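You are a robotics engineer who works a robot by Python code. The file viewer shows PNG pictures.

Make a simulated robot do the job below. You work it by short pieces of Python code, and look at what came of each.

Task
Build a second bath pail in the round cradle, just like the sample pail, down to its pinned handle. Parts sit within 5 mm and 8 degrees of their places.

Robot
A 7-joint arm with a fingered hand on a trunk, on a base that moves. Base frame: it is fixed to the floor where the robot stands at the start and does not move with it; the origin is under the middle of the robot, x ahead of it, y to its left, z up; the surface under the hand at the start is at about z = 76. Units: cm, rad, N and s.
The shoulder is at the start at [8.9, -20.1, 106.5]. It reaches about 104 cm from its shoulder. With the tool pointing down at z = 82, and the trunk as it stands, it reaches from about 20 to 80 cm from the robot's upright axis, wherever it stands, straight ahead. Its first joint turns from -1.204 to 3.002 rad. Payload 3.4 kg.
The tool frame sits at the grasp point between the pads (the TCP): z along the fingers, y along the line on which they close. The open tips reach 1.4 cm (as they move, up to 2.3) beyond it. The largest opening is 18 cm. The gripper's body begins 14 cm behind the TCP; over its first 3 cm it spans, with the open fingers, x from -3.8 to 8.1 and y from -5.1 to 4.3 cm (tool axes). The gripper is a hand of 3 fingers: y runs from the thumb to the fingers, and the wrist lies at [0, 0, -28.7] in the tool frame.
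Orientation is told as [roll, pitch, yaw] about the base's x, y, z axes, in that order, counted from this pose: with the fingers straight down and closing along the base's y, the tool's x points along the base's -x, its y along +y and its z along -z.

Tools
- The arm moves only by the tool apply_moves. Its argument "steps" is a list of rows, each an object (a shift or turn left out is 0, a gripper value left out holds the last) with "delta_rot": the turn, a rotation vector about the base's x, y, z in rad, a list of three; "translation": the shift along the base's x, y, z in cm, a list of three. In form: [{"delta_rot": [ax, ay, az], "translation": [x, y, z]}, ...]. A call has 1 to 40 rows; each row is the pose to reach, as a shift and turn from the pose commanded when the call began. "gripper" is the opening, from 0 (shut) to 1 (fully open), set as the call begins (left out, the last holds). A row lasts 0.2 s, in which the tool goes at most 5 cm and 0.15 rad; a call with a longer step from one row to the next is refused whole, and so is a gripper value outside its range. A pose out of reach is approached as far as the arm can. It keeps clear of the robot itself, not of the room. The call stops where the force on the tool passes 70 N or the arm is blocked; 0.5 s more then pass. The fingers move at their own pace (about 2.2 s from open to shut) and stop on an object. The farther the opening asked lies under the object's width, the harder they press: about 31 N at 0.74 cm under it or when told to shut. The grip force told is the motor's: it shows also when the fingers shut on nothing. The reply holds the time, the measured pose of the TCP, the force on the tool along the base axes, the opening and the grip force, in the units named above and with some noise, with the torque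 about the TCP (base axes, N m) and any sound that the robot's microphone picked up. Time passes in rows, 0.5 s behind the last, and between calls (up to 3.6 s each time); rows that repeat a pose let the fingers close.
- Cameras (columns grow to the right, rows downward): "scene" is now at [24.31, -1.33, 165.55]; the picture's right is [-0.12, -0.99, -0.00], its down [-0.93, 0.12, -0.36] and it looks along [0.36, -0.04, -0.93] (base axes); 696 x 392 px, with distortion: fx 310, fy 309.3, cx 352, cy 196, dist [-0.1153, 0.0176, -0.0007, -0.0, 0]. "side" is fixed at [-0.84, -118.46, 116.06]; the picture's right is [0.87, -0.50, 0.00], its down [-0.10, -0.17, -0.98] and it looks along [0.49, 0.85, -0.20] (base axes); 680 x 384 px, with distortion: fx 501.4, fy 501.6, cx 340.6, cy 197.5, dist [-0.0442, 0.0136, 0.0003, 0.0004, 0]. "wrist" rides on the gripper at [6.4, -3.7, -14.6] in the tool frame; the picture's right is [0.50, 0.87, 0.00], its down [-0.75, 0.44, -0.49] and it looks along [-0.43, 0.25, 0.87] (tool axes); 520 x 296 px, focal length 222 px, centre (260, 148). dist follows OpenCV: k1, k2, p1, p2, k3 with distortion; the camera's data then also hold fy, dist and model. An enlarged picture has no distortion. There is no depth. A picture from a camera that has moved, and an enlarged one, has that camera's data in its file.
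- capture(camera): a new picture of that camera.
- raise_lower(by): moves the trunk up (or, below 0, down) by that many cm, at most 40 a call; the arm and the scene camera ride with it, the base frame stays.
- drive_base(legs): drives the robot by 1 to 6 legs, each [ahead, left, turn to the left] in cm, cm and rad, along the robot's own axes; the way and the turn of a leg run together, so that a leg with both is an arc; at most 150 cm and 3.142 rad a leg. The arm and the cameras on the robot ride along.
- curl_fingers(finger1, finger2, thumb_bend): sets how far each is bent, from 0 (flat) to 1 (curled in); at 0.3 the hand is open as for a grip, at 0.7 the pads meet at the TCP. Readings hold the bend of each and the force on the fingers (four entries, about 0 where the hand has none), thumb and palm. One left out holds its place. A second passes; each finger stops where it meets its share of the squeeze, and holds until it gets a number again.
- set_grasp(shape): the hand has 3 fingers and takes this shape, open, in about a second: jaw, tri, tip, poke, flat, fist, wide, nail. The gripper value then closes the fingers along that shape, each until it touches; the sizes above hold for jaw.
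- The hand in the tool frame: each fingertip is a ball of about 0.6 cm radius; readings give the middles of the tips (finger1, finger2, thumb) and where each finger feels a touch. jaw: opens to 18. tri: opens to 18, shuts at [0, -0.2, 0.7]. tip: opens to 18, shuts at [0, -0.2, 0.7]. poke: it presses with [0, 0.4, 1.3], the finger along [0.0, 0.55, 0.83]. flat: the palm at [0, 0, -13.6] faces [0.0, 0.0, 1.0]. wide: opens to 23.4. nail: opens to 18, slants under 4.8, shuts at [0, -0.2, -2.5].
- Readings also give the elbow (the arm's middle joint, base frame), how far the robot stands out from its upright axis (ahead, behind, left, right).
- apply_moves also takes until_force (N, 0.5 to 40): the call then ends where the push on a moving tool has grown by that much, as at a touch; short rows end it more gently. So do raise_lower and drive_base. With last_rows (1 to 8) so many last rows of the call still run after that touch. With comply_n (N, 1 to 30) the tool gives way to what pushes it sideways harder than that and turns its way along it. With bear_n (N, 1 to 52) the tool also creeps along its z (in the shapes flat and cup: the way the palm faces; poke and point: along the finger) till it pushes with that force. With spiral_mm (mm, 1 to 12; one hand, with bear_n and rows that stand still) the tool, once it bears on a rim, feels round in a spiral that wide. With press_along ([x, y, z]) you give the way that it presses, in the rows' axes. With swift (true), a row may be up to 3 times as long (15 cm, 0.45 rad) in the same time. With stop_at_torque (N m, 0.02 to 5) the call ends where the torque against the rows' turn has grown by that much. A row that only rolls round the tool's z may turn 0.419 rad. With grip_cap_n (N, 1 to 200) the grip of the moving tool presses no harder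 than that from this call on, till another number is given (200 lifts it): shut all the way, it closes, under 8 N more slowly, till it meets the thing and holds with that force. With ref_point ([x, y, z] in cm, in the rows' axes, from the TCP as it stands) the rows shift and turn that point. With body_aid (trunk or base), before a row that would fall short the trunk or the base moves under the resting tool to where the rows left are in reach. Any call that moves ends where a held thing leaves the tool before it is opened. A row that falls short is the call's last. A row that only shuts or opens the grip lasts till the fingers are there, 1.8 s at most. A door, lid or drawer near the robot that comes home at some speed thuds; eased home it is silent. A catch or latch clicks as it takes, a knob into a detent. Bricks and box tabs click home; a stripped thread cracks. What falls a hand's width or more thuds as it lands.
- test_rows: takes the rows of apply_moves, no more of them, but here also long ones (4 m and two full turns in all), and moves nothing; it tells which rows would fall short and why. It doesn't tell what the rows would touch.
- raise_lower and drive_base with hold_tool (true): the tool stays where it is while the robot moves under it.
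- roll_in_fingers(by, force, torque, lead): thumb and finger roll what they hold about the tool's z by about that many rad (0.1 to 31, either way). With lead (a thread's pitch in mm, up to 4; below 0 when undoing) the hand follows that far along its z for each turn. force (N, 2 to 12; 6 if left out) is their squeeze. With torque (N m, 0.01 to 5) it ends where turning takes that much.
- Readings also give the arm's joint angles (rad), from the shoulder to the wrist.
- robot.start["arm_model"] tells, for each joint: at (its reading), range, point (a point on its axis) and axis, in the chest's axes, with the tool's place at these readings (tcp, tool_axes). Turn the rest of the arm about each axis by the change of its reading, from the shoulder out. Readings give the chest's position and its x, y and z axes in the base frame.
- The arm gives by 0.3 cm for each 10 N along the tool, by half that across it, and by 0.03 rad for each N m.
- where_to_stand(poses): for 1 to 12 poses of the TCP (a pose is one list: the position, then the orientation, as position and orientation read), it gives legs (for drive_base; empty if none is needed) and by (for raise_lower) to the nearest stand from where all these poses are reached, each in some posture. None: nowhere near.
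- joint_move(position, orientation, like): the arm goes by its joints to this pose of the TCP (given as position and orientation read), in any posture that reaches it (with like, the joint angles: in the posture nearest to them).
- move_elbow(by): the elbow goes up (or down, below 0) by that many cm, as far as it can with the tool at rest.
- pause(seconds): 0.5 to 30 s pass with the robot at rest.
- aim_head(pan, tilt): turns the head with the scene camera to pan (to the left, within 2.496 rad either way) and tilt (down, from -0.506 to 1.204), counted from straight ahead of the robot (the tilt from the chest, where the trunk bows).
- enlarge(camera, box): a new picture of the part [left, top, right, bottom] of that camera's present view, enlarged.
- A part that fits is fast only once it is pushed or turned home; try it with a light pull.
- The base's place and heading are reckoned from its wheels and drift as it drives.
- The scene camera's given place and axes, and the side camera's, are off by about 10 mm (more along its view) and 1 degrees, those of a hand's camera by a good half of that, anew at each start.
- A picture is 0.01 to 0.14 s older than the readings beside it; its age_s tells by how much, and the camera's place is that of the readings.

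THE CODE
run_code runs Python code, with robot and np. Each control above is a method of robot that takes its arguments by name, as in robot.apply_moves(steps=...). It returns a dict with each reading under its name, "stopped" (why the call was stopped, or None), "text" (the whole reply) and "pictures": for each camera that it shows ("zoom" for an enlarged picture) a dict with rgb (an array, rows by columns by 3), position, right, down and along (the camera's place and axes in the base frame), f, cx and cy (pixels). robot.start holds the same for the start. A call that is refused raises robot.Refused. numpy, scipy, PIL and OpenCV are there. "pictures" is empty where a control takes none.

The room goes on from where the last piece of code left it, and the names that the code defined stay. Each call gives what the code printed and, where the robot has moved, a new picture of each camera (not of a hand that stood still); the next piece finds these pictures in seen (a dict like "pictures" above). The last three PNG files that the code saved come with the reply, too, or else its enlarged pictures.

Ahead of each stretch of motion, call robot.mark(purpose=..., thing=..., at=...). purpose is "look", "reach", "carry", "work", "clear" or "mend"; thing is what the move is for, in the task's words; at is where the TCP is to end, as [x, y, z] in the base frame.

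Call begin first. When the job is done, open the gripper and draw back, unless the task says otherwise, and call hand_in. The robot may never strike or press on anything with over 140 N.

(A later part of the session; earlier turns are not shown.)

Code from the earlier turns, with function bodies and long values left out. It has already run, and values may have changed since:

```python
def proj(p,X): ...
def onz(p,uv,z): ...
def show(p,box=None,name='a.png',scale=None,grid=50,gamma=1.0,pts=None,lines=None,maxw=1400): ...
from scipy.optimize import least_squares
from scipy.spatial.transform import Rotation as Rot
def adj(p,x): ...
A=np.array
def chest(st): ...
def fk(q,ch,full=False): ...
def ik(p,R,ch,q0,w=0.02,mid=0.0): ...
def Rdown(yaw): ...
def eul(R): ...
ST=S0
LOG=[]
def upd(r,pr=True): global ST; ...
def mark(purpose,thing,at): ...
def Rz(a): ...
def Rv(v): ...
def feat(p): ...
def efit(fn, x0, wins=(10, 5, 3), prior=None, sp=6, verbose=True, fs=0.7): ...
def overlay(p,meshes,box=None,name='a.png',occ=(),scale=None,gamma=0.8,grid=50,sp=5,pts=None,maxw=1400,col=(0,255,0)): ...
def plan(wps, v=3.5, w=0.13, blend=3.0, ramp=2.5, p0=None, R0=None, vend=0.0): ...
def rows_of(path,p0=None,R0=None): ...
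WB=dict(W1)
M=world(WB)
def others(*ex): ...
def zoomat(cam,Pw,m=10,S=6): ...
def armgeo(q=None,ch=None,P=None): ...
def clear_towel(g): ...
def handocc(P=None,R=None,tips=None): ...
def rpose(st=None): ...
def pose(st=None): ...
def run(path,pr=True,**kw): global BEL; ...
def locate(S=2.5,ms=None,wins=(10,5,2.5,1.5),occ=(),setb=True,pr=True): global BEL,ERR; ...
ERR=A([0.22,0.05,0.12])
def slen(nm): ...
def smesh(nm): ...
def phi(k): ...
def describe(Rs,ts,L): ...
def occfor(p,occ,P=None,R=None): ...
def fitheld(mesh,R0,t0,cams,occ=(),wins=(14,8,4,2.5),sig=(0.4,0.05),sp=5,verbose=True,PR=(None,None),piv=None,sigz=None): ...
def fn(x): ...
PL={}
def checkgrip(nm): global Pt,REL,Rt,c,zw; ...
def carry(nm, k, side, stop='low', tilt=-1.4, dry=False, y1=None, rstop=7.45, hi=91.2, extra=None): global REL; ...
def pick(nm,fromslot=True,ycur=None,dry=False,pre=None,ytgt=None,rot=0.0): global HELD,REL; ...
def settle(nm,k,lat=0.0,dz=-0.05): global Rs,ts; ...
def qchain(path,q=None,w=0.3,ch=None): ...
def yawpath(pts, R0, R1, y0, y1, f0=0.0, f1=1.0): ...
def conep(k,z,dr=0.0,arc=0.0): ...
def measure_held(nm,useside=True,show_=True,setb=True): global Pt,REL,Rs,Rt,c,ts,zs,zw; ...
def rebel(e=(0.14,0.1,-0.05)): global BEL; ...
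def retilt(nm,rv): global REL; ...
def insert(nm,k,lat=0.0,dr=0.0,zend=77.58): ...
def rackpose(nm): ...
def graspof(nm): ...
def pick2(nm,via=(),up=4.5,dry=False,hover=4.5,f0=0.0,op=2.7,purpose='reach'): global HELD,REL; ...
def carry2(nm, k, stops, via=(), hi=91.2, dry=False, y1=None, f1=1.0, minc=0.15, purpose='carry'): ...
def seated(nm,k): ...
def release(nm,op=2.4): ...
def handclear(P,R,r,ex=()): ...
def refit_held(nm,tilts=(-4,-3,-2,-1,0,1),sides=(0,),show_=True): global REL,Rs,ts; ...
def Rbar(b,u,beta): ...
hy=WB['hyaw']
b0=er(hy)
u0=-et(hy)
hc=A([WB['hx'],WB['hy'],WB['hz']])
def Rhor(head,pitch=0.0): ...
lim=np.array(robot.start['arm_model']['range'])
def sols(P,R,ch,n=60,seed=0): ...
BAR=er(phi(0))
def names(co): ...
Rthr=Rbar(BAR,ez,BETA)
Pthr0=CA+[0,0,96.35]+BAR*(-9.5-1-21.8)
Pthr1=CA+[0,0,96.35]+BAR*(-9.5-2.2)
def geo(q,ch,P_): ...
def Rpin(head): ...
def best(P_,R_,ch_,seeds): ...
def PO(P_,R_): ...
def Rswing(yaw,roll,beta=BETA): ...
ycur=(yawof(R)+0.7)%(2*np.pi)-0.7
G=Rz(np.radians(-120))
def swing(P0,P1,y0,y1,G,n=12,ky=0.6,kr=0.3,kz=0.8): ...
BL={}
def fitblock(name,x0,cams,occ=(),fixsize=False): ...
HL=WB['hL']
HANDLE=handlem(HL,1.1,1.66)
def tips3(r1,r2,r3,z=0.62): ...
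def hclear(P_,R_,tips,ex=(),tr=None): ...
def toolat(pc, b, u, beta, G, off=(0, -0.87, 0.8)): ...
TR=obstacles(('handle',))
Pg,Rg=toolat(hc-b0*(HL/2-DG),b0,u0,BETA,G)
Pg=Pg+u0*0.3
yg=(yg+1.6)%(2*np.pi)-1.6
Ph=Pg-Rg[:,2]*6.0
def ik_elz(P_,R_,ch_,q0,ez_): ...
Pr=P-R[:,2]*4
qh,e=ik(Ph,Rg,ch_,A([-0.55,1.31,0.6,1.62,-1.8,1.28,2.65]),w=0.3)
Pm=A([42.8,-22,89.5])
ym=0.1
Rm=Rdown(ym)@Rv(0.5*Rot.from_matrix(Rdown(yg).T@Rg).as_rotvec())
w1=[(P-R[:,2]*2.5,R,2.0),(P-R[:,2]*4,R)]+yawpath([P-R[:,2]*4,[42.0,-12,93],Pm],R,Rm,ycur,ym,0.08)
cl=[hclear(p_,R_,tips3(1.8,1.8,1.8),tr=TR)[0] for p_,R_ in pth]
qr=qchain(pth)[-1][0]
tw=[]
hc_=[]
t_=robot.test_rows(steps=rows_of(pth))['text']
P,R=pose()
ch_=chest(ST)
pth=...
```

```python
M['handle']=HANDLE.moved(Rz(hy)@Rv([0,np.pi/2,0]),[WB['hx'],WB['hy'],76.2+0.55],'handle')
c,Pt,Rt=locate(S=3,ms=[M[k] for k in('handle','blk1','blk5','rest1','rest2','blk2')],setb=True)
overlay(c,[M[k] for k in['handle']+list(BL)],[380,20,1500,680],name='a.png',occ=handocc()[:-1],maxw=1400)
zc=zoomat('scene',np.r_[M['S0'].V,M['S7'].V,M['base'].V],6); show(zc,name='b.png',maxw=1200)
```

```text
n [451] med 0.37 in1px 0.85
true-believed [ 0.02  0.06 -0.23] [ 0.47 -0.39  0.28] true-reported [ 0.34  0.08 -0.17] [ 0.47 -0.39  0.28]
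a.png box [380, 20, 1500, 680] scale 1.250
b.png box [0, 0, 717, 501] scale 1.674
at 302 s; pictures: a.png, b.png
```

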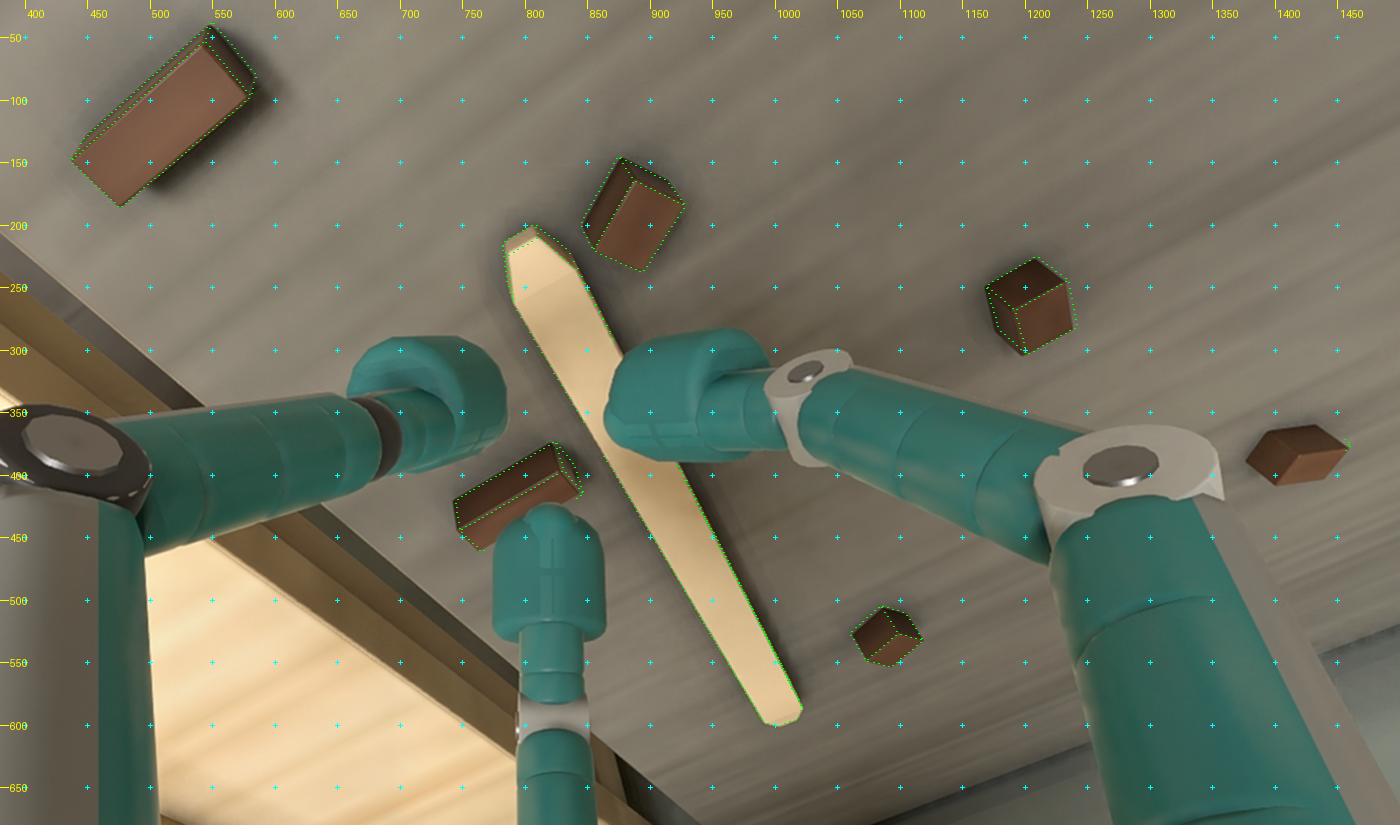

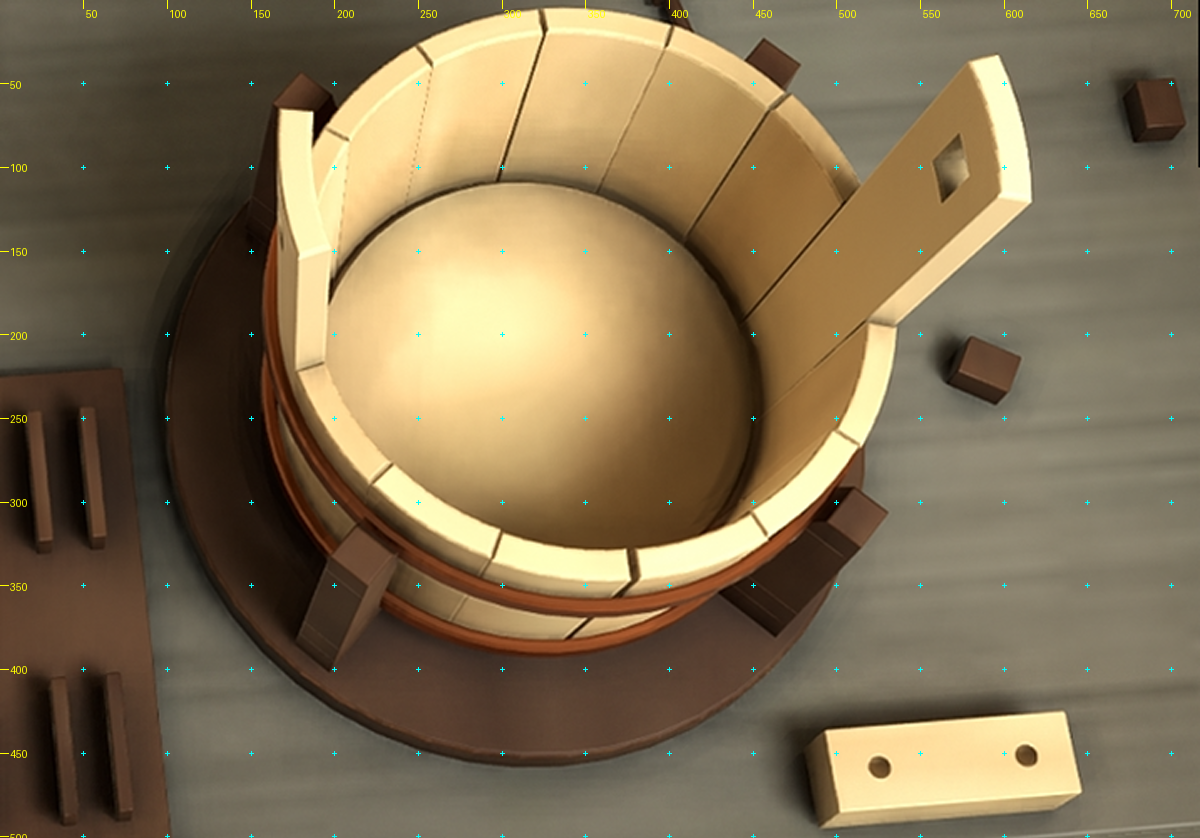

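```python
STATIC=['base','post0','post1','post2','post3','rack','block']+list(BL)
def camcal(p,ms,occ=(),sig=(0.3,0.003),wins=(8,4,2),pr=True):
    feat(p); oc=occfor(p,occ)
    x=efit(lambda x:[(adj(p,x),ms,oc)],np.zeros(6),wins,prior=lambda x:np.r_[x[:3]/sig[0],x[3:]/sig[1]],sp=5,verbose=pr)
    if pr: print('cam shift',x[:3],np.degrees(x[3:]))
    return adj(p,x)
PAILK=['S%d'%k for k in range(14)]
zc=zoomat('scene',np.r_[M['S0'].V,M['S7'].V,M['base'].V,M['block'].V,M['blk1'].V],8)
zc=camcal(zc,[M[k] for k in STATIC+PAILK+['hoopL','hoopS']],[M['disc']])
zs=zoomat('side',np.r_[M['S0'].V,M['S7'].V,M['base'].V],6)
def fitstave(k,cams,pr=True,occ=(),sig=(0.05,0.015)):
    nm,R_,t_=PL[k]
    R_,t_=fitheld(smesh(nm),R_,t_,cams,occ=others('S%d'%k)+list(occ),wins=(6,3,2),sig=sig,sigz=0.02,piv=[0,0,2.0],verbose=False)
    PL[k]=(nm,R_,t_); M['S%d'%k]=smesh(nm).moved(R_,t_)
    if pr: print(describe(R_,t_,slen(nm)))
for k in range(14): fitstave(k,[zc,zs])
overlay(zc,[M[k] for k in STATIC+PAILK+['hoopL','hoopS','disc']],name='a.png',maxw=1300,occ=occfor(zc,()))
overlay(zs,[M[k] for k in STATIC+PAILK+['hoopL','hoopS','disc']],name='b.png',maxw=1300,occ=occfor(zs,()))
```

```text
n [2199] med 0.58 in1px 0.73
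cam shift [ 0.08 -0.19  0.09] [0.16 0.1  0.02]
slot 0 foot r 7.39 z 77.65 lat -0.03 | top r 9.38 lat +0.13 | lean 5.3 side 0.4 twist 0.3
slot 1 foot r 7.45 z 77.62 lat +0.01 | top r 8.49 lat +0.06 | lean 5.0 side 0.2 twist -0.1
slot 2 foot r 7.47 z 77.63 lat +0.04 | top r 8.47 lat +0.04 | lean 4.8 side -0.0 twist 0.6
slot 3 foot r 7.51 z 77.56 lat -0.13 | top r 8.50 lat -0.05 | lean 4.8 side 0.3 twist -0.1
slot 4 foot r 7.49 z 77.61 lat -0.05 | top r 8.53 lat +0.06 | lean 5.0 side 0.6 twist 0.0
slot 5 foot r 7.51 z 77.62 lat -0.03 | top r 8.48 lat +0.02 | lean 4.7 side 0.3 twist 1.6
slot 6 foot r 7.37 z 77.62 lat +0.00 | top r 8.56 lat -0.03 | lean 5.7 side -0.1 twist -0.1
slot 7 foot r 7.39 z 77.64 lat -0.08 | top r 9.43 lat +0.00 | lean 5.5 side 0.2 twist 0.5
slot 8 foot r 7.42 z 77.64 lat +0.04 | top r 8.44 lat -0.02 | lean 4.9 side -0.3 twist -0.5
slot 9 foot r 7.41 z 77.62 lat +0.05 | top r 8.40 lat +0.03 | lean 4.8 side -0.1 twist -0.7
slot 10 foot r 7.43 z 77.60 lat +0.08 | top r 8.42 lat +0.02 | lean 4.8 side -0.3 twist -0.4
slot 11 foot r 7.44 z 77.61 lat +0.14 | top r 8.42 lat +0.09 | lean 4.7 side -0.2 twist -0.2
slot 12 foot r 7.49 z 77.54 lat +0.06 | top r 8.46 lat +0.07 | lean 4.6 side 0.1 twist 0.5
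slot 13 foot r 7.48 z 77.59 lat +0.08 | top r 8.48 lat +0.07 | lean 4.8 side -0.1 twist 0.1
a.png box [0, 0, 896, 569] scale 1.451
b.png box [0, 0, 682, 693] scale 1.443
at 302 s; pictures: a.png, b.png
```

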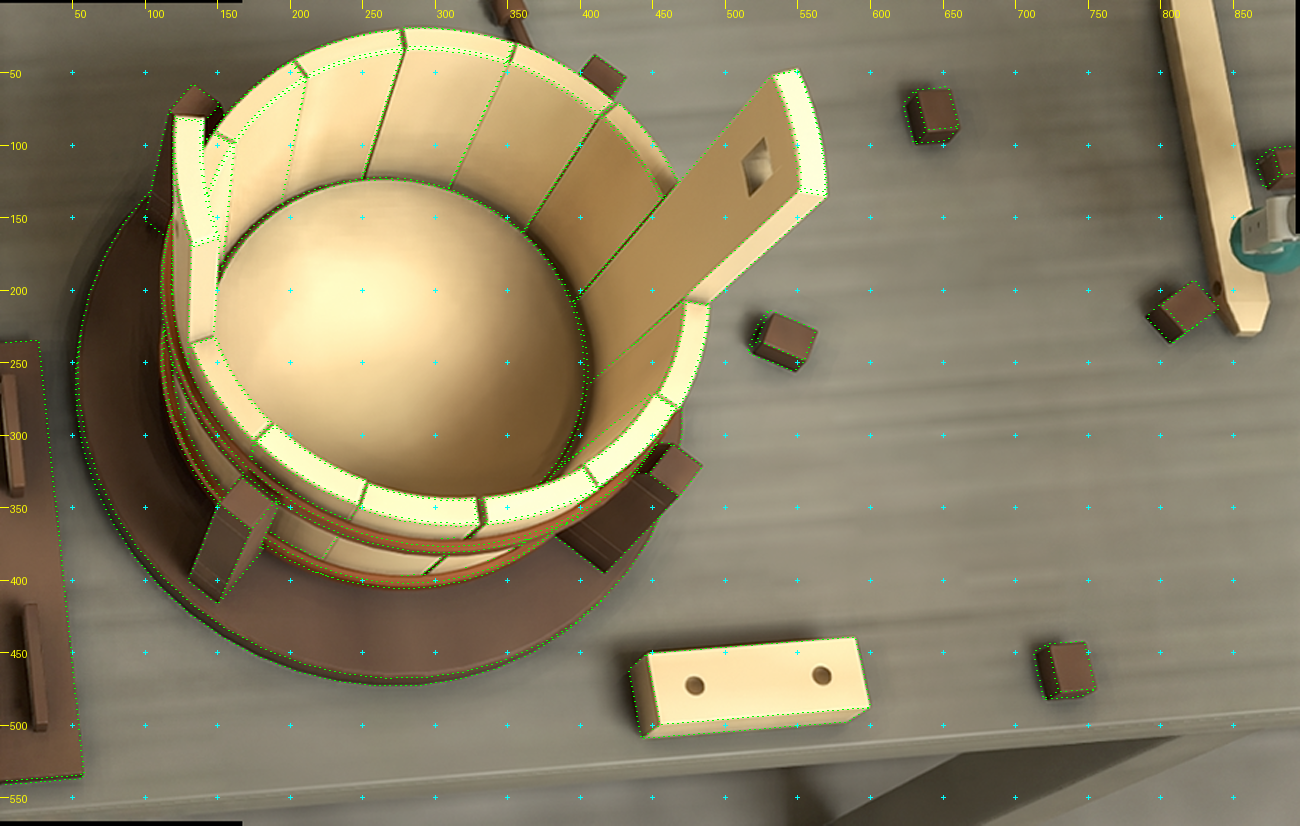

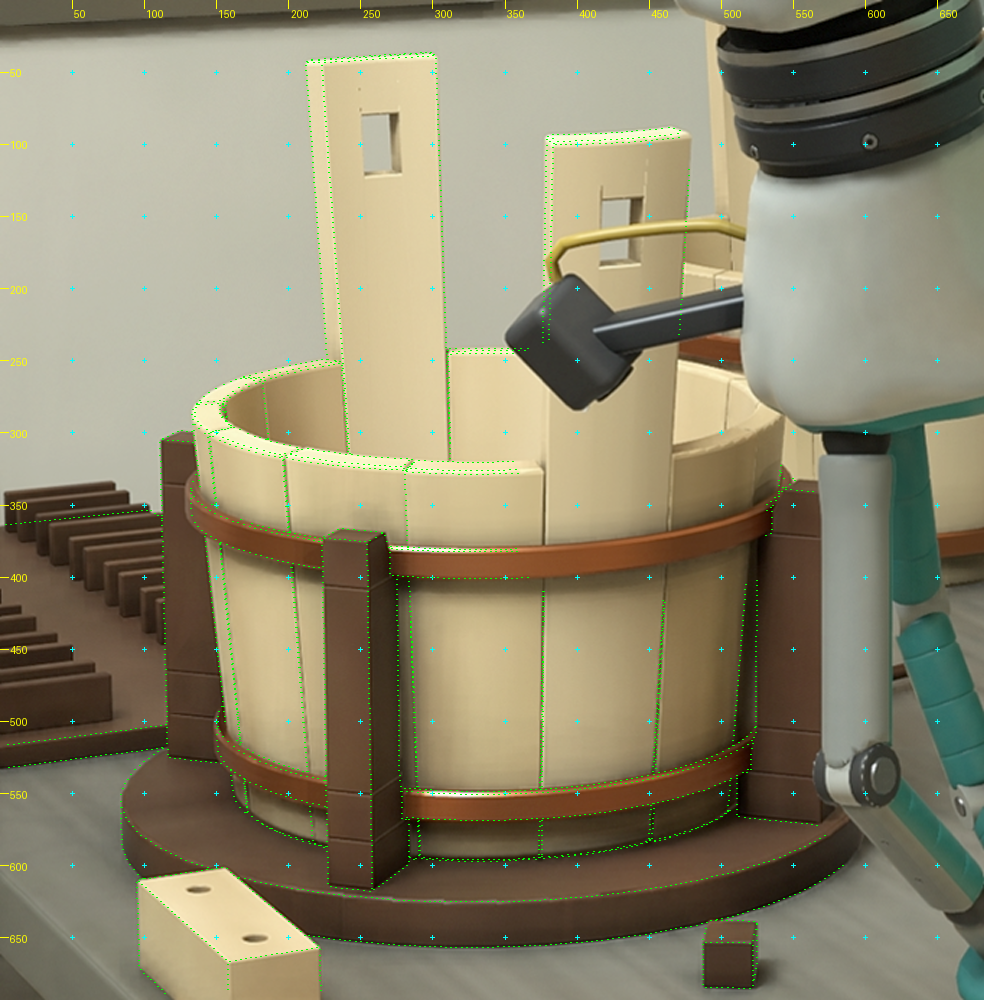

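```python
z0=zoomat('side',np.r_[M['S0'].V[M['S0'].V[:,2]>95],M['S7'].V[M['S7'].V[:,2]>95],[[53,-11,94]]],6)
u0_=proj(z0,np.array([PL[0][2]+PL[0][1][:,2]*18.8]))[0]; u7_=proj(z0,np.array([PL[7][2]+PL[7][1][:,2]*18.8]))[0]
show(z0,[int(u0_[0])-30,int(u0_[1])-40,int(u0_[0])+40,int(u0_[1])+40],name='a.png',scale=11,grid=10)
show(z0,[int(u7_[0])-30,int(u7_[1])-40,int(u7_[0])+40,int(u7_[1])+40],name='b.png',scale=11,grid=10)
show(zc,[495,80,555,150],name='c.png',scale=12,grid=10)
```

```text
a.png box [225, 124, 295, 204] scale 11.000
b.png box [392, 185, 462, 265] scale 11.000
c.png box [495, 80, 555, 150] scale 12.000
at 302 s; pictures: a.png, b.png, c.png
```

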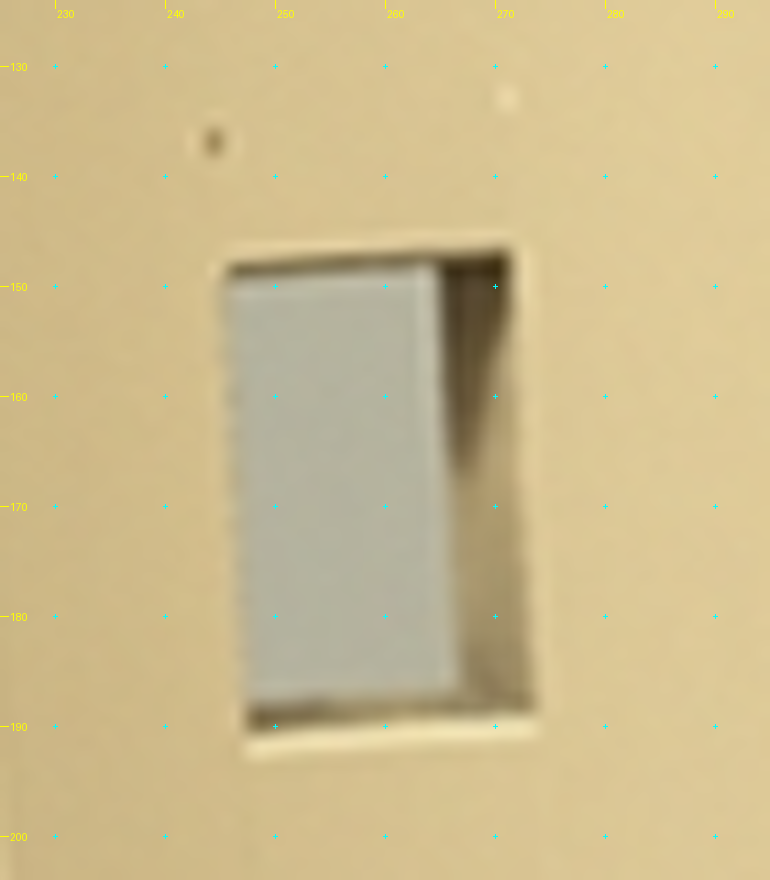

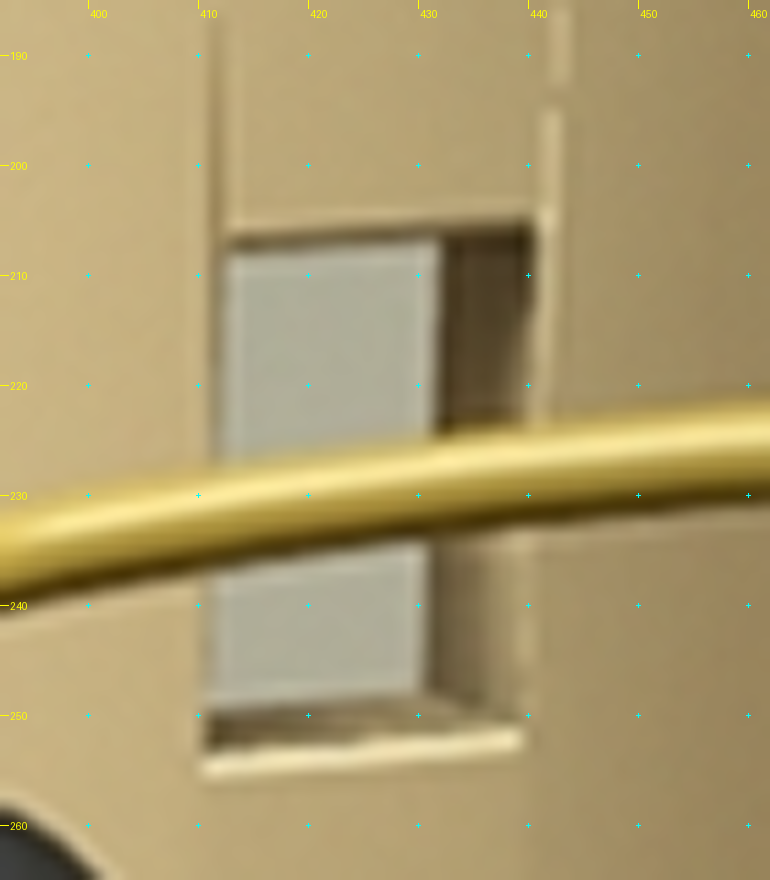

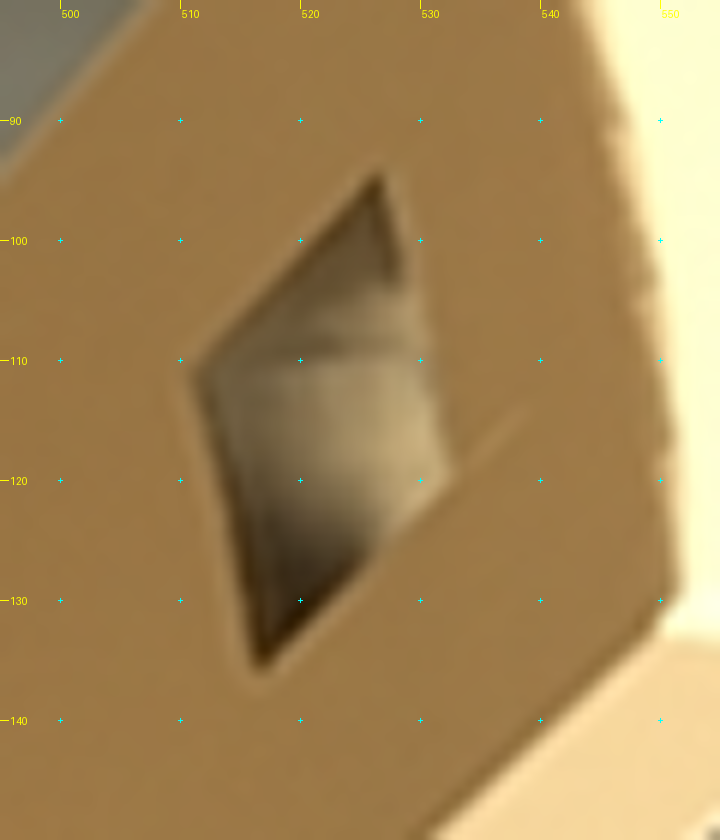

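```python
def onface(p,uv,k,xl):
    nm,R_,t_=PL[k]; o=A(p['position'],float); d=onz(p,uv,90.0)-o
    ol=R_.T@(o-t_); dl=R_.T@d; s=(xl-ol[0])/dl[0]; return ol+s*dl, o+s*d
for k,xl,uvs in ((0,-0.47,[(245.3,147.8),(271.6,146.2),(273.8,189.3),(247.2,191.2)]),(0,0.43,[(264.8,148.5),(266.8,186.5)]),(7,0.43,[(412.3,206.3),(440.8,204.5),(439.3,251.3),(410.5,254.0)]),(7,-0.47,[(432,207),(430.5,248)])):
    for uv in uvs: l,w=onface(z0,uv,k,xl); print(k,l,w)
for uv in [(526.5,94.3),(532.6,120),(516.5,136.3),(511,111)]: l,w=onface(zc,uv,7,-0.47); print('scene',l,w)
```

```text
0 [-0.47  0.65 19.66] [53.06  6.45 97.27]
0 [-0.47 -0.63 19.65] [54.34  6.4  97.27]
0 [-0.47 -0.62 17.68] [54.34  6.22 95.3 ]
0 [-0.47  0.67 17.69] [53.05  6.27 95.3 ]
0 [ 0.43 -0.64 19.51] [54.39  7.28 97.05]
0 [ 0.43 -0.64 17.77] [54.39  7.12 95.31]
7 [ 0.43 -0.69 19.78] [ 52.34 -11.99  97.29]
7 [ 0.43  0.57 19.77] [ 53.6  -12.04  97.28]
7 [ 0.43  0.59 17.82] [ 53.62 -11.85  95.33]
7 [ 0.43 -0.69 17.8 ] [ 52.35 -11.8   95.32]
7 [-0.47  0.61 19.44] [ 53.67 -11.11  97.04]
7 [-0.47  0.62 17.72] [ 53.68 -10.95  95.32]
scene [-0.47  0.64 19.55] [ 53.7  -11.12  97.14]
scene [-0.47 -0.63 19.57] [ 52.43 -11.08  97.17]
scene [-0.47 -0.63 17.7 ] [ 52.43 -10.9   95.31]
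scene [-0.47  0.62 17.71] [ 53.69 -10.95  95.31]
at 302 s; pictures: none, as the robot has not moved
```

```python
H7=A([53.02,-11.45,96.25]); H0=A([53.72,6.75,96.25]); BAR=(H0-H7)/np.linalg.norm(H0-H7); HC=(H0+H7)/2
mark('reach','handle',Pg)
r=upd(robot.curl_fingers(finger1=0.60,finger2=0.692,thumb_bend=0.692),False); print(r['bend'],r['fingertips'],r['finger forces'],r['grip_width'])
T=A(r['fingertips']); Ts=T@G.T; print('std frame',Ts)
P,R=pose()
path=plan([(Pg+[-0.1,0,1.9],Rg,1.5),(Pg+[0,0,0.6],Rg,0.8)],v=1.5,w=0.05,blend=0.6,ramp=1.5)
print([hclear(p_,R_,r['fingertips']) for p_,R_ in path[-4:]],hclear(Pg,Rg,r['fingertips']))
if hclear(Pg,Rg,r['fingertips'])[0]>0.1:
    r=run(path,pr=False,grip_cap_n=200); print(r['stopped'],r['wrist_force'],r['finger forces'],r['fingertips'],r['joint angles'])
    c,Pt,Rt=locate(S=3,ms=[M[k] for k in('handle','blk1','blk5','rest1','rest2','blk2')])
    overlay(c,[M[k] for k in['handle']+list(BL)],[380,20,1500,780],name='a.png',occ=handocc()[:-1],maxw=1400)
    Tw=A(r['fingertips'])@Rt.T+Pt; print('tips along bar from rear end / across / above table',np.c_[(Tw-hc)@b0+HL/2,(Tw-hc)@u0,Tw[:,2]-76.2])
```

```text
[0.6, 0.69, 0.69] [[2.51, 1.42, 0.71], [-0.81, 0.52, 0.73], [-0.07, -0.88, 0.67]] [0.0, 0.1, 0.0, 0.0, 0.0, 0.0] 1.92
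std frame [[-0.03 -2.88  0.71]
 [ 0.86  0.44  0.73]
 [-0.73  0.5   0.67]]
[(np.float64(1.53), 'blk1', np.float64(2.55)), (np.float64(0.72), 'handle', np.float64(1.49)), (np.float64(0.31), 'handle', np.float64(0.81)), (np.float64(0.26), 'handle', np.float64(0.51))] (np.float64(0.21), 'handle', np.float64(-0.09))
None [-0.4, -0.5, 0.0] [0.0, 0.1, 0.0, 0.0, 0.1, 0.0] [[2.51, 1.42, 0.71], [-0.77, 0.49, 0.65], [-0.07, -0.88, 0.67]] [1.379, 1.726, -1.494, 1.658, -1.573, 1.052, 2.691]
n [508] med 0.41 in1px 0.77
true-believed [0.02 0.11 0.02] [ 0.36 -0.09  0.18] true-reported [ 0.31  0.12 -0.01] [ 0.48 -0.44  0.4 ]
a.png box [380, 20, 1500, 780] scale 1.250
tips along bar from rear end / across / above table [[ 3.   -1.83  1.29]
 [ 3.8   1.47  1.55]
 [ 2.33  1.55  1.11]]
at 305 s; pictures: scene, wrist, side, a.png
```

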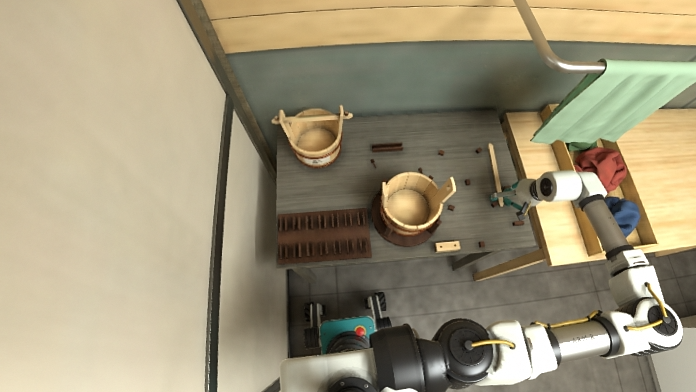

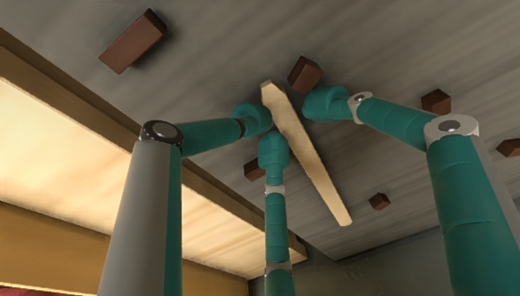

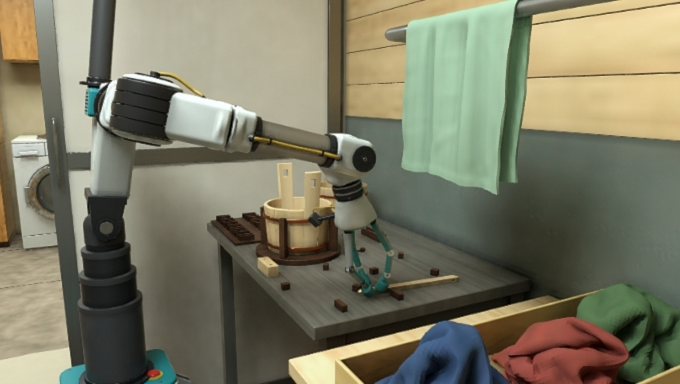

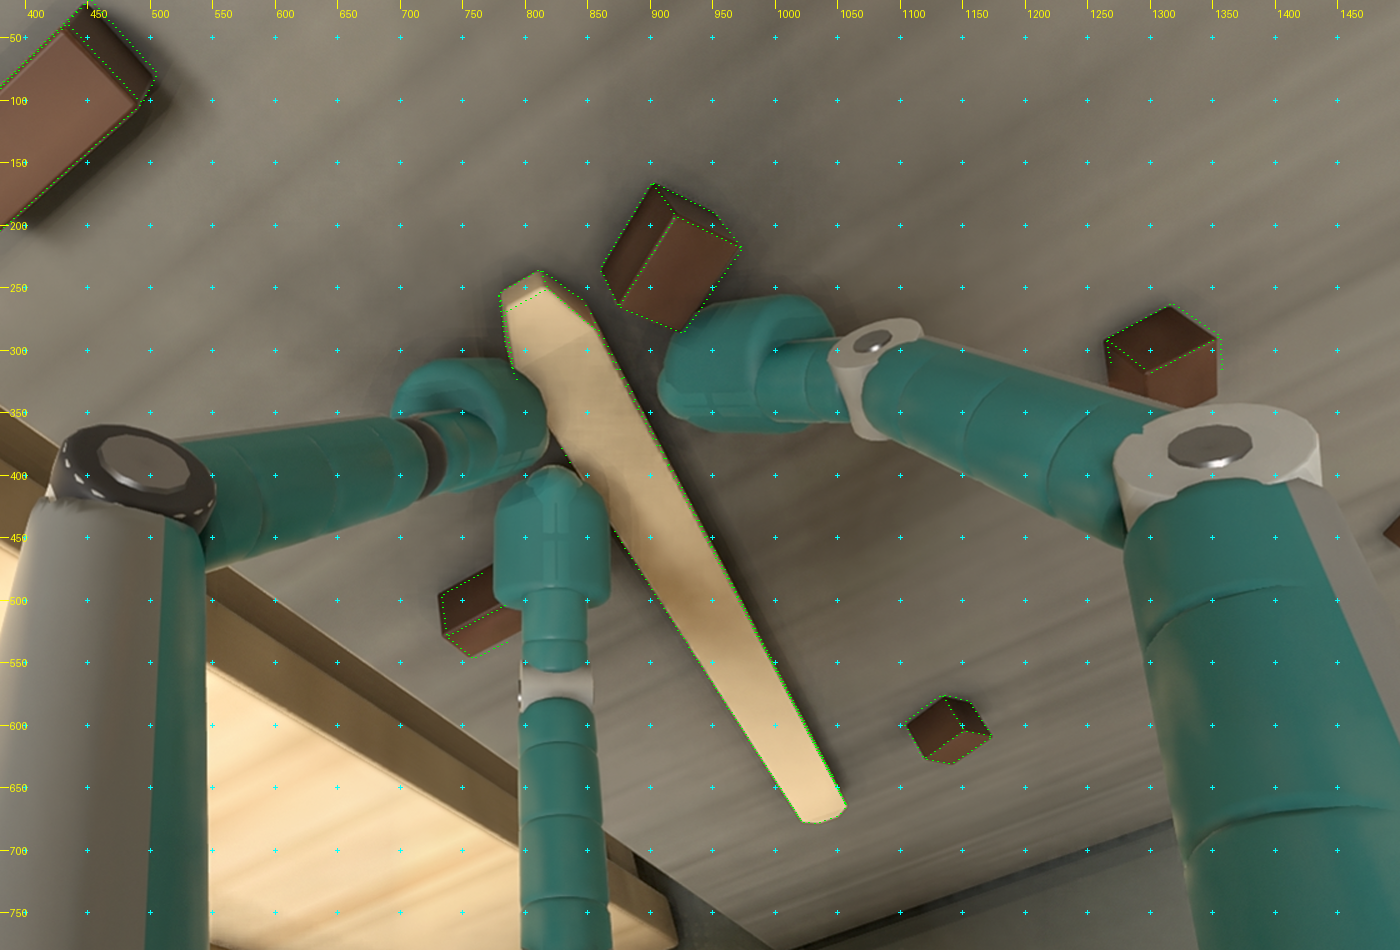

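```python
BETA=np.radians(13.5)
Pg,Rg=toolat(hc-b0*(HL/2-3.05),b0,u0,BETA,G); Pg=Pg+u0*0.22
Tm=A([[2.51,1.42,0.71],[-0.79,0.5,0.7],[-0.07,-0.88,0.68]]); Tw=Tm@Rg.T+Pg; print(np.c_[(Tw-hc)@b0+HL/2,(Tw-hc)@u0,Tw[:,2]-76.2])
Pg=Pg+[0,0,0.35-(Tw[:,2].min()-76.2)]
path=plan([(Pg+[0,0,0.45],Rg,0.3),(Pg,Rg,0.1)],v=0.3,w=0.03,blend=0.05,ramp=1); print(len(path))
mark('reach','handle',Pg)
r=run(path,pr=False,until_force=3); print(r['stopped'],r['wrist_force'],r['finger forces'],r['fingertips'],r.get('touch'))
c,Pt,Rt=locate(S=3,ms=[M[k] for k in('handle','blk1','blk5','rest1','rest2','blk2')])
Tw=A(r['fingertips'])@Rt.T+Pt; print(np.c_[(Tw-hc)@b0+HL/2,(Tw-hc)@u0,Tw[:,2]-76.2])
```

```text
[[ 3.   -1.79  0.65]
 [ 3.83  1.52  0.86]
 [ 2.31  1.59  0.51]]
7
belief reset from the readings
stopped in row 7: the force on the tool changed by as much as was asked; the commanded pose now lies on the row's line, as far along as the tool got [0.3, 0.4, 0.3] [0.0, 0.0, 0.1, 0.0, 1.8, 0.0] [[2.51, 1.42, 0.71], [-0.77, 0.49, 0.65], [0.04, -0.85, 0.79]] [None, None, [0.44, -1.01, 1.55]]
n [461] med 0.42 in1px 0.81
true-believed [0.02 0.1  0.03] [0.26 0.02 0.43] true-reported [0.34 0.16 0.02] [0.26 0.02 0.43]
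[[ 2.99 -1.7   0.88]
 [ 3.8   1.6   1.15]
 [ 2.31  1.58  0.65]]
at 307 s; pictures: scene, wrist, side, 1419_zoom.png, 1420_zoom.png, 1421_zoom.png
```

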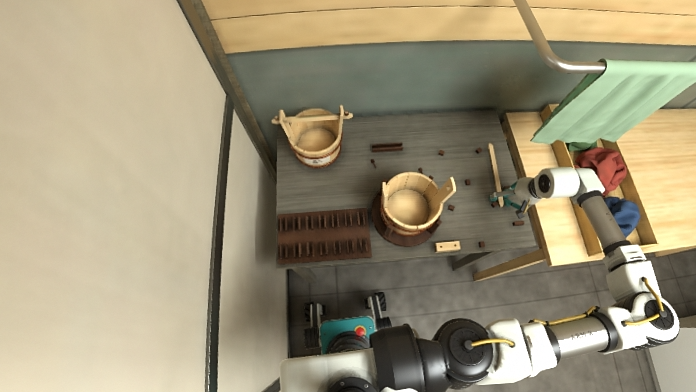

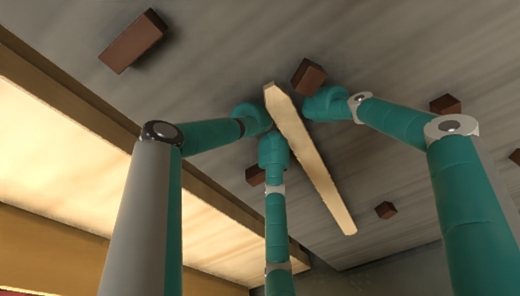

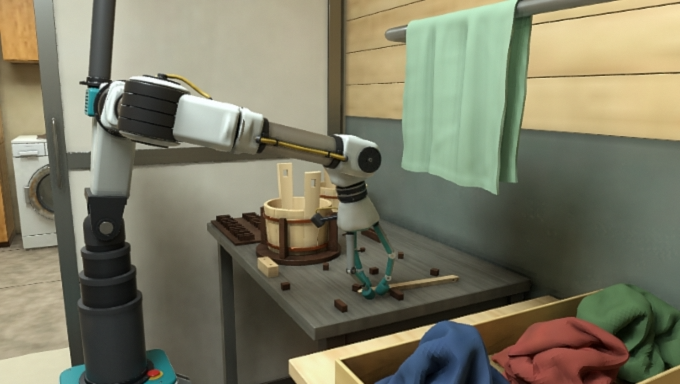

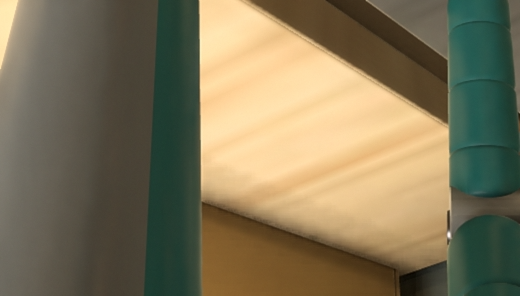

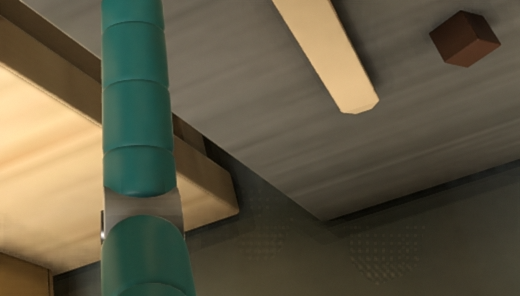

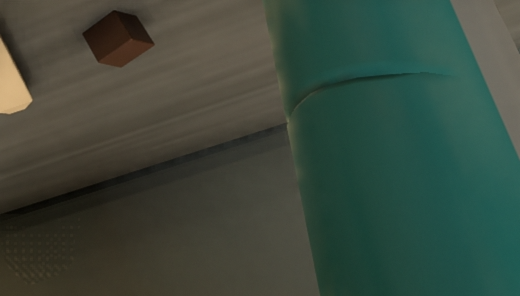

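```python
mark('reach','handle',Pg)
r=upd(robot.curl_fingers(finger2=0.699,thumb_bend=0.699),False); print(r['bend'],A(r['fingertips'])@G.T,r['finger forces'])
BETA=np.radians(10)
Pg,Rg=toolat(hc-b0*(HL/2-2.95),b0,u0,BETA,G); Pg=Pg+u0*0.25
Tm=A(r['fingertips']); Tw=Tm@Rg.T+Pg
Pg=Pg+[0,0,0.5-(Tw[:,2].min()-76.2)]; Tw=Tm@Rg.T+Pg; print(np.c_[(Tw-hc)@b0+HL/2,(Tw-hc)@u0,Tw[:,2]-76.2],Pg-pose()[0])
path=plan([(Pg+[0,0,0.35],Rg,0.3),(Pg,Rg,0.08)],v=0.3,w=0.025,blend=0.05,ramp=1); print(len(path))
r=run(path+[path[-1]],pr=False,until_force=3.5); print(r['stopped'],r['wrist_force'],r['finger forces'],r.get('touch'))
c,Pt,Rt=locate(S=3,ms=[M[k] for k in('handle','blk1','blk5','rest1','rest2','blk2')])
Tw=0.5*(A(r['fingertips'])+Tm)@Rt.T+Pt; print(np.c_[(Tw-hc)@b0+HL/2,(Tw-hc)@u0,Tw[:,2]-76.2])
overlay(c,[M[k] for k in['handle']+list(BL)],[600,150,1200,760],name='a.png',occ=handocc()[:-1],maxw=900)
```

```text
[0.6, 0.69, 0.7] [[-0.03 -2.88  0.71]
 [ 0.81  0.42  0.65]
 [-0.62  0.42  0.82]] [0.1, 0.0, 0.0, 0.0, 3.1, 0.1]
[[ 2.91 -1.76  0.71]
 [ 3.72  1.54  0.92]
 [ 2.34  1.54  0.5 ]] [-0.04  0.06 -0.18]
8
belief reset from the readings
stopped in row 9: the force on the tool changed by as much as was asked; the commanded pose now lies on the row's line, as far along as the tool got [0.9, -0.6, 0.9] [0.0, 0.0, 0.0, 0.1, 0.8, 0.0] [None, None, [0.35, -0.96, 1.55]]
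n [449] med 0.37 in1px 0.83
true-believed [ 0.02 -0.07  0.18] [0.16 0.01 0.47] true-reported [0.35 0.02 0.18] [0.16 0.01 0.47]
[[ 2.87 -1.73  0.83]
 [ 3.67  1.58  1.03]
 [ 2.16  1.6   0.63]]
a.png box [600, 150, 1200, 760] scale 1.500
at 311 s; pictures: scene, wrist, side, a.png
```

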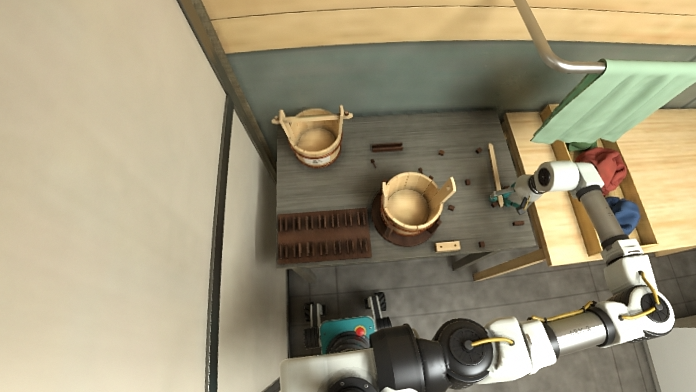

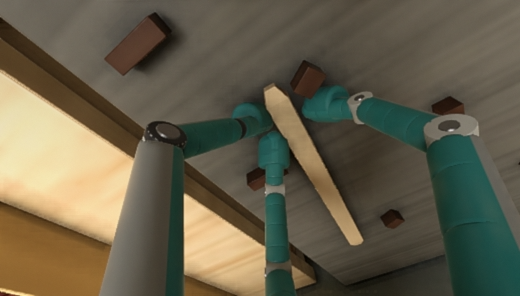

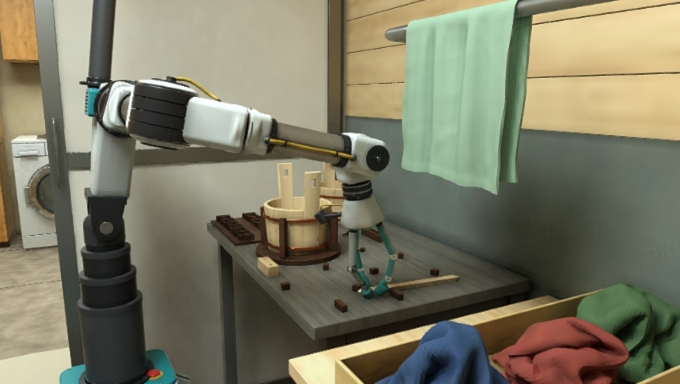

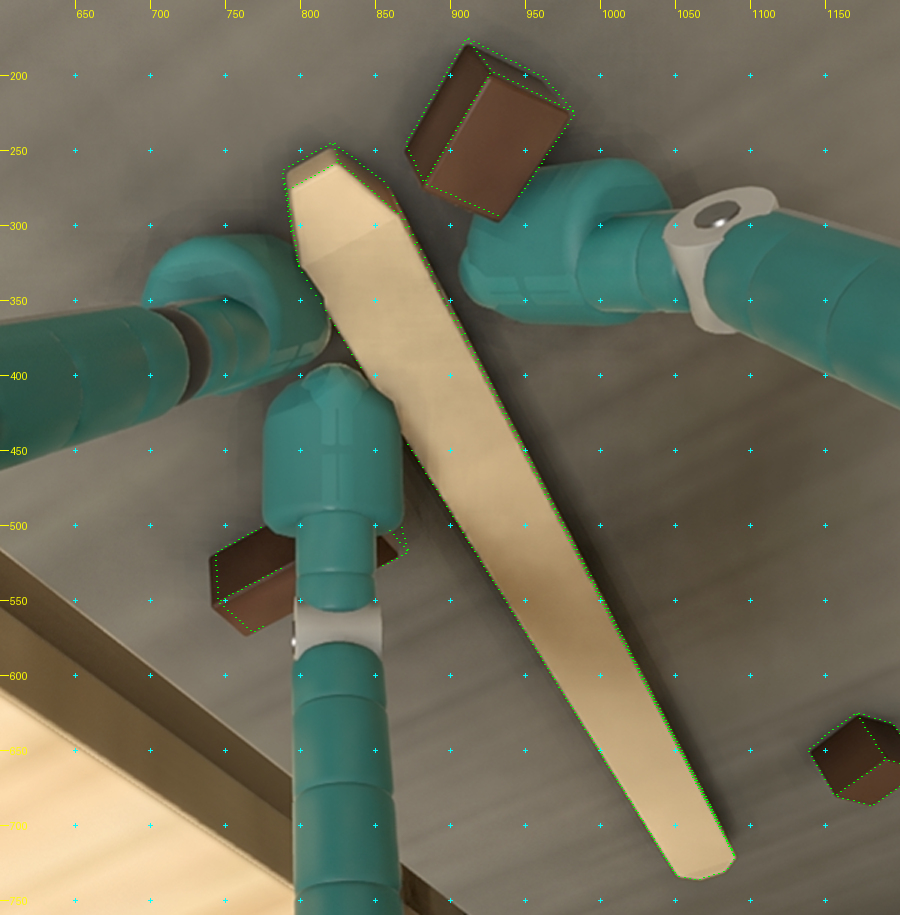

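```python
P,R=pose(); mark('reach','handle',P+b0*0.28)
r=run([(P+b0*0.14-u0*0.03,R),(P+b0*0.28-u0*0.06,R)]+[(P+b0*0.28-u0*0.06,R)],pr=False); print(r['stopped'],r['wrist_force'],r['finger forces'])
r=upd(robot.curl_fingers(finger1=0.675),False); print(r['bend'],A(r['fingertips'])@G.T,r['finger forces'],r.get('touch'),r['wrist_force'],r['finger_force'])
c,Pt,Rt=locate(S=3,ms=[M[k] for k in('blk1','blk5','rest1','rest2','blk2')],occ=[M['handle']],setb=False)
RH0=Rz(hy)@Rv([0,np.pi/2,0]); tH0=A([WB['hx'],WB['hy'],76.75])
zs=zoomat('side',M['handle'].V,10)
RH,tH=fitheld(HANDLE,RH0,tH0,[c,zs],occ=others('handle'),wins=(14,8,4,2),sig=(0.2,0.04),PR=(Pt,Rt))
print('moved',tH-tH0,np.degrees(Rot.from_matrix(RH@RH0.T).as_rotvec()))
Tw=A(r['fingertips'])@Rt.T+Pt; print('tips in bar frame (across height, along holes, from rear end)',(Tw-tH)@RH+[0,0,HL/2])
overlay(c,[HANDLE.moved(RH,tH)]+[M[k] for k in BL],[600,150,1200,760],name='a.png',occ=handocc()[:-1],maxw=900)
overlay(zs,[HANDLE.moved(RH,tH)],name='b.png',occ=occfor(zs,others('handle')),maxw=1400)
```

```text
None [-0.4, -0.6, 1.7] [0.0, 0.0, 0.0, 0.0, 1.5, 0.1]
[0.64, 0.69, 0.68] [[-0.04 -1.96  0.78]
 [ 0.89  0.54  0.71]
 [-0.92  0.53  0.61]] [5.7, 2.7, 0.1, 0.1, 6.2, 0.1] [[1.29, 0.82, 0.8], [-0.45, 0.55, 0.7], [0.38, -1.01, 1.12]] [-1.1, -1.5, 3.5] 7.6
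n [277] med 0.47 in1px 0.87
true-believed [-0.04  0.01 -0.16] [ 0.27 -0.3  -0.29] true-reported [ 0.38  0.21 -0.1 ] [ 0.3  -0.28  0.07]
n [113, 108] med 0.77 in1px 0.63
moved [ 0.28 -0.19 -0.17] [-1.74 -0.6   0.37]
tips in bar frame (across height, along holes, from rear end) [[-0.4   1.08  2.83]
 [-0.54 -1.45  3.69]
 [-0.34 -1.4   1.89]]
a.png box [600, 150, 1200, 760] scale 1.500
b.png box [0, 0, 733, 387] scale 1.910
at 313 s; pictures: scene, wrist, side, a.png, b.png
```

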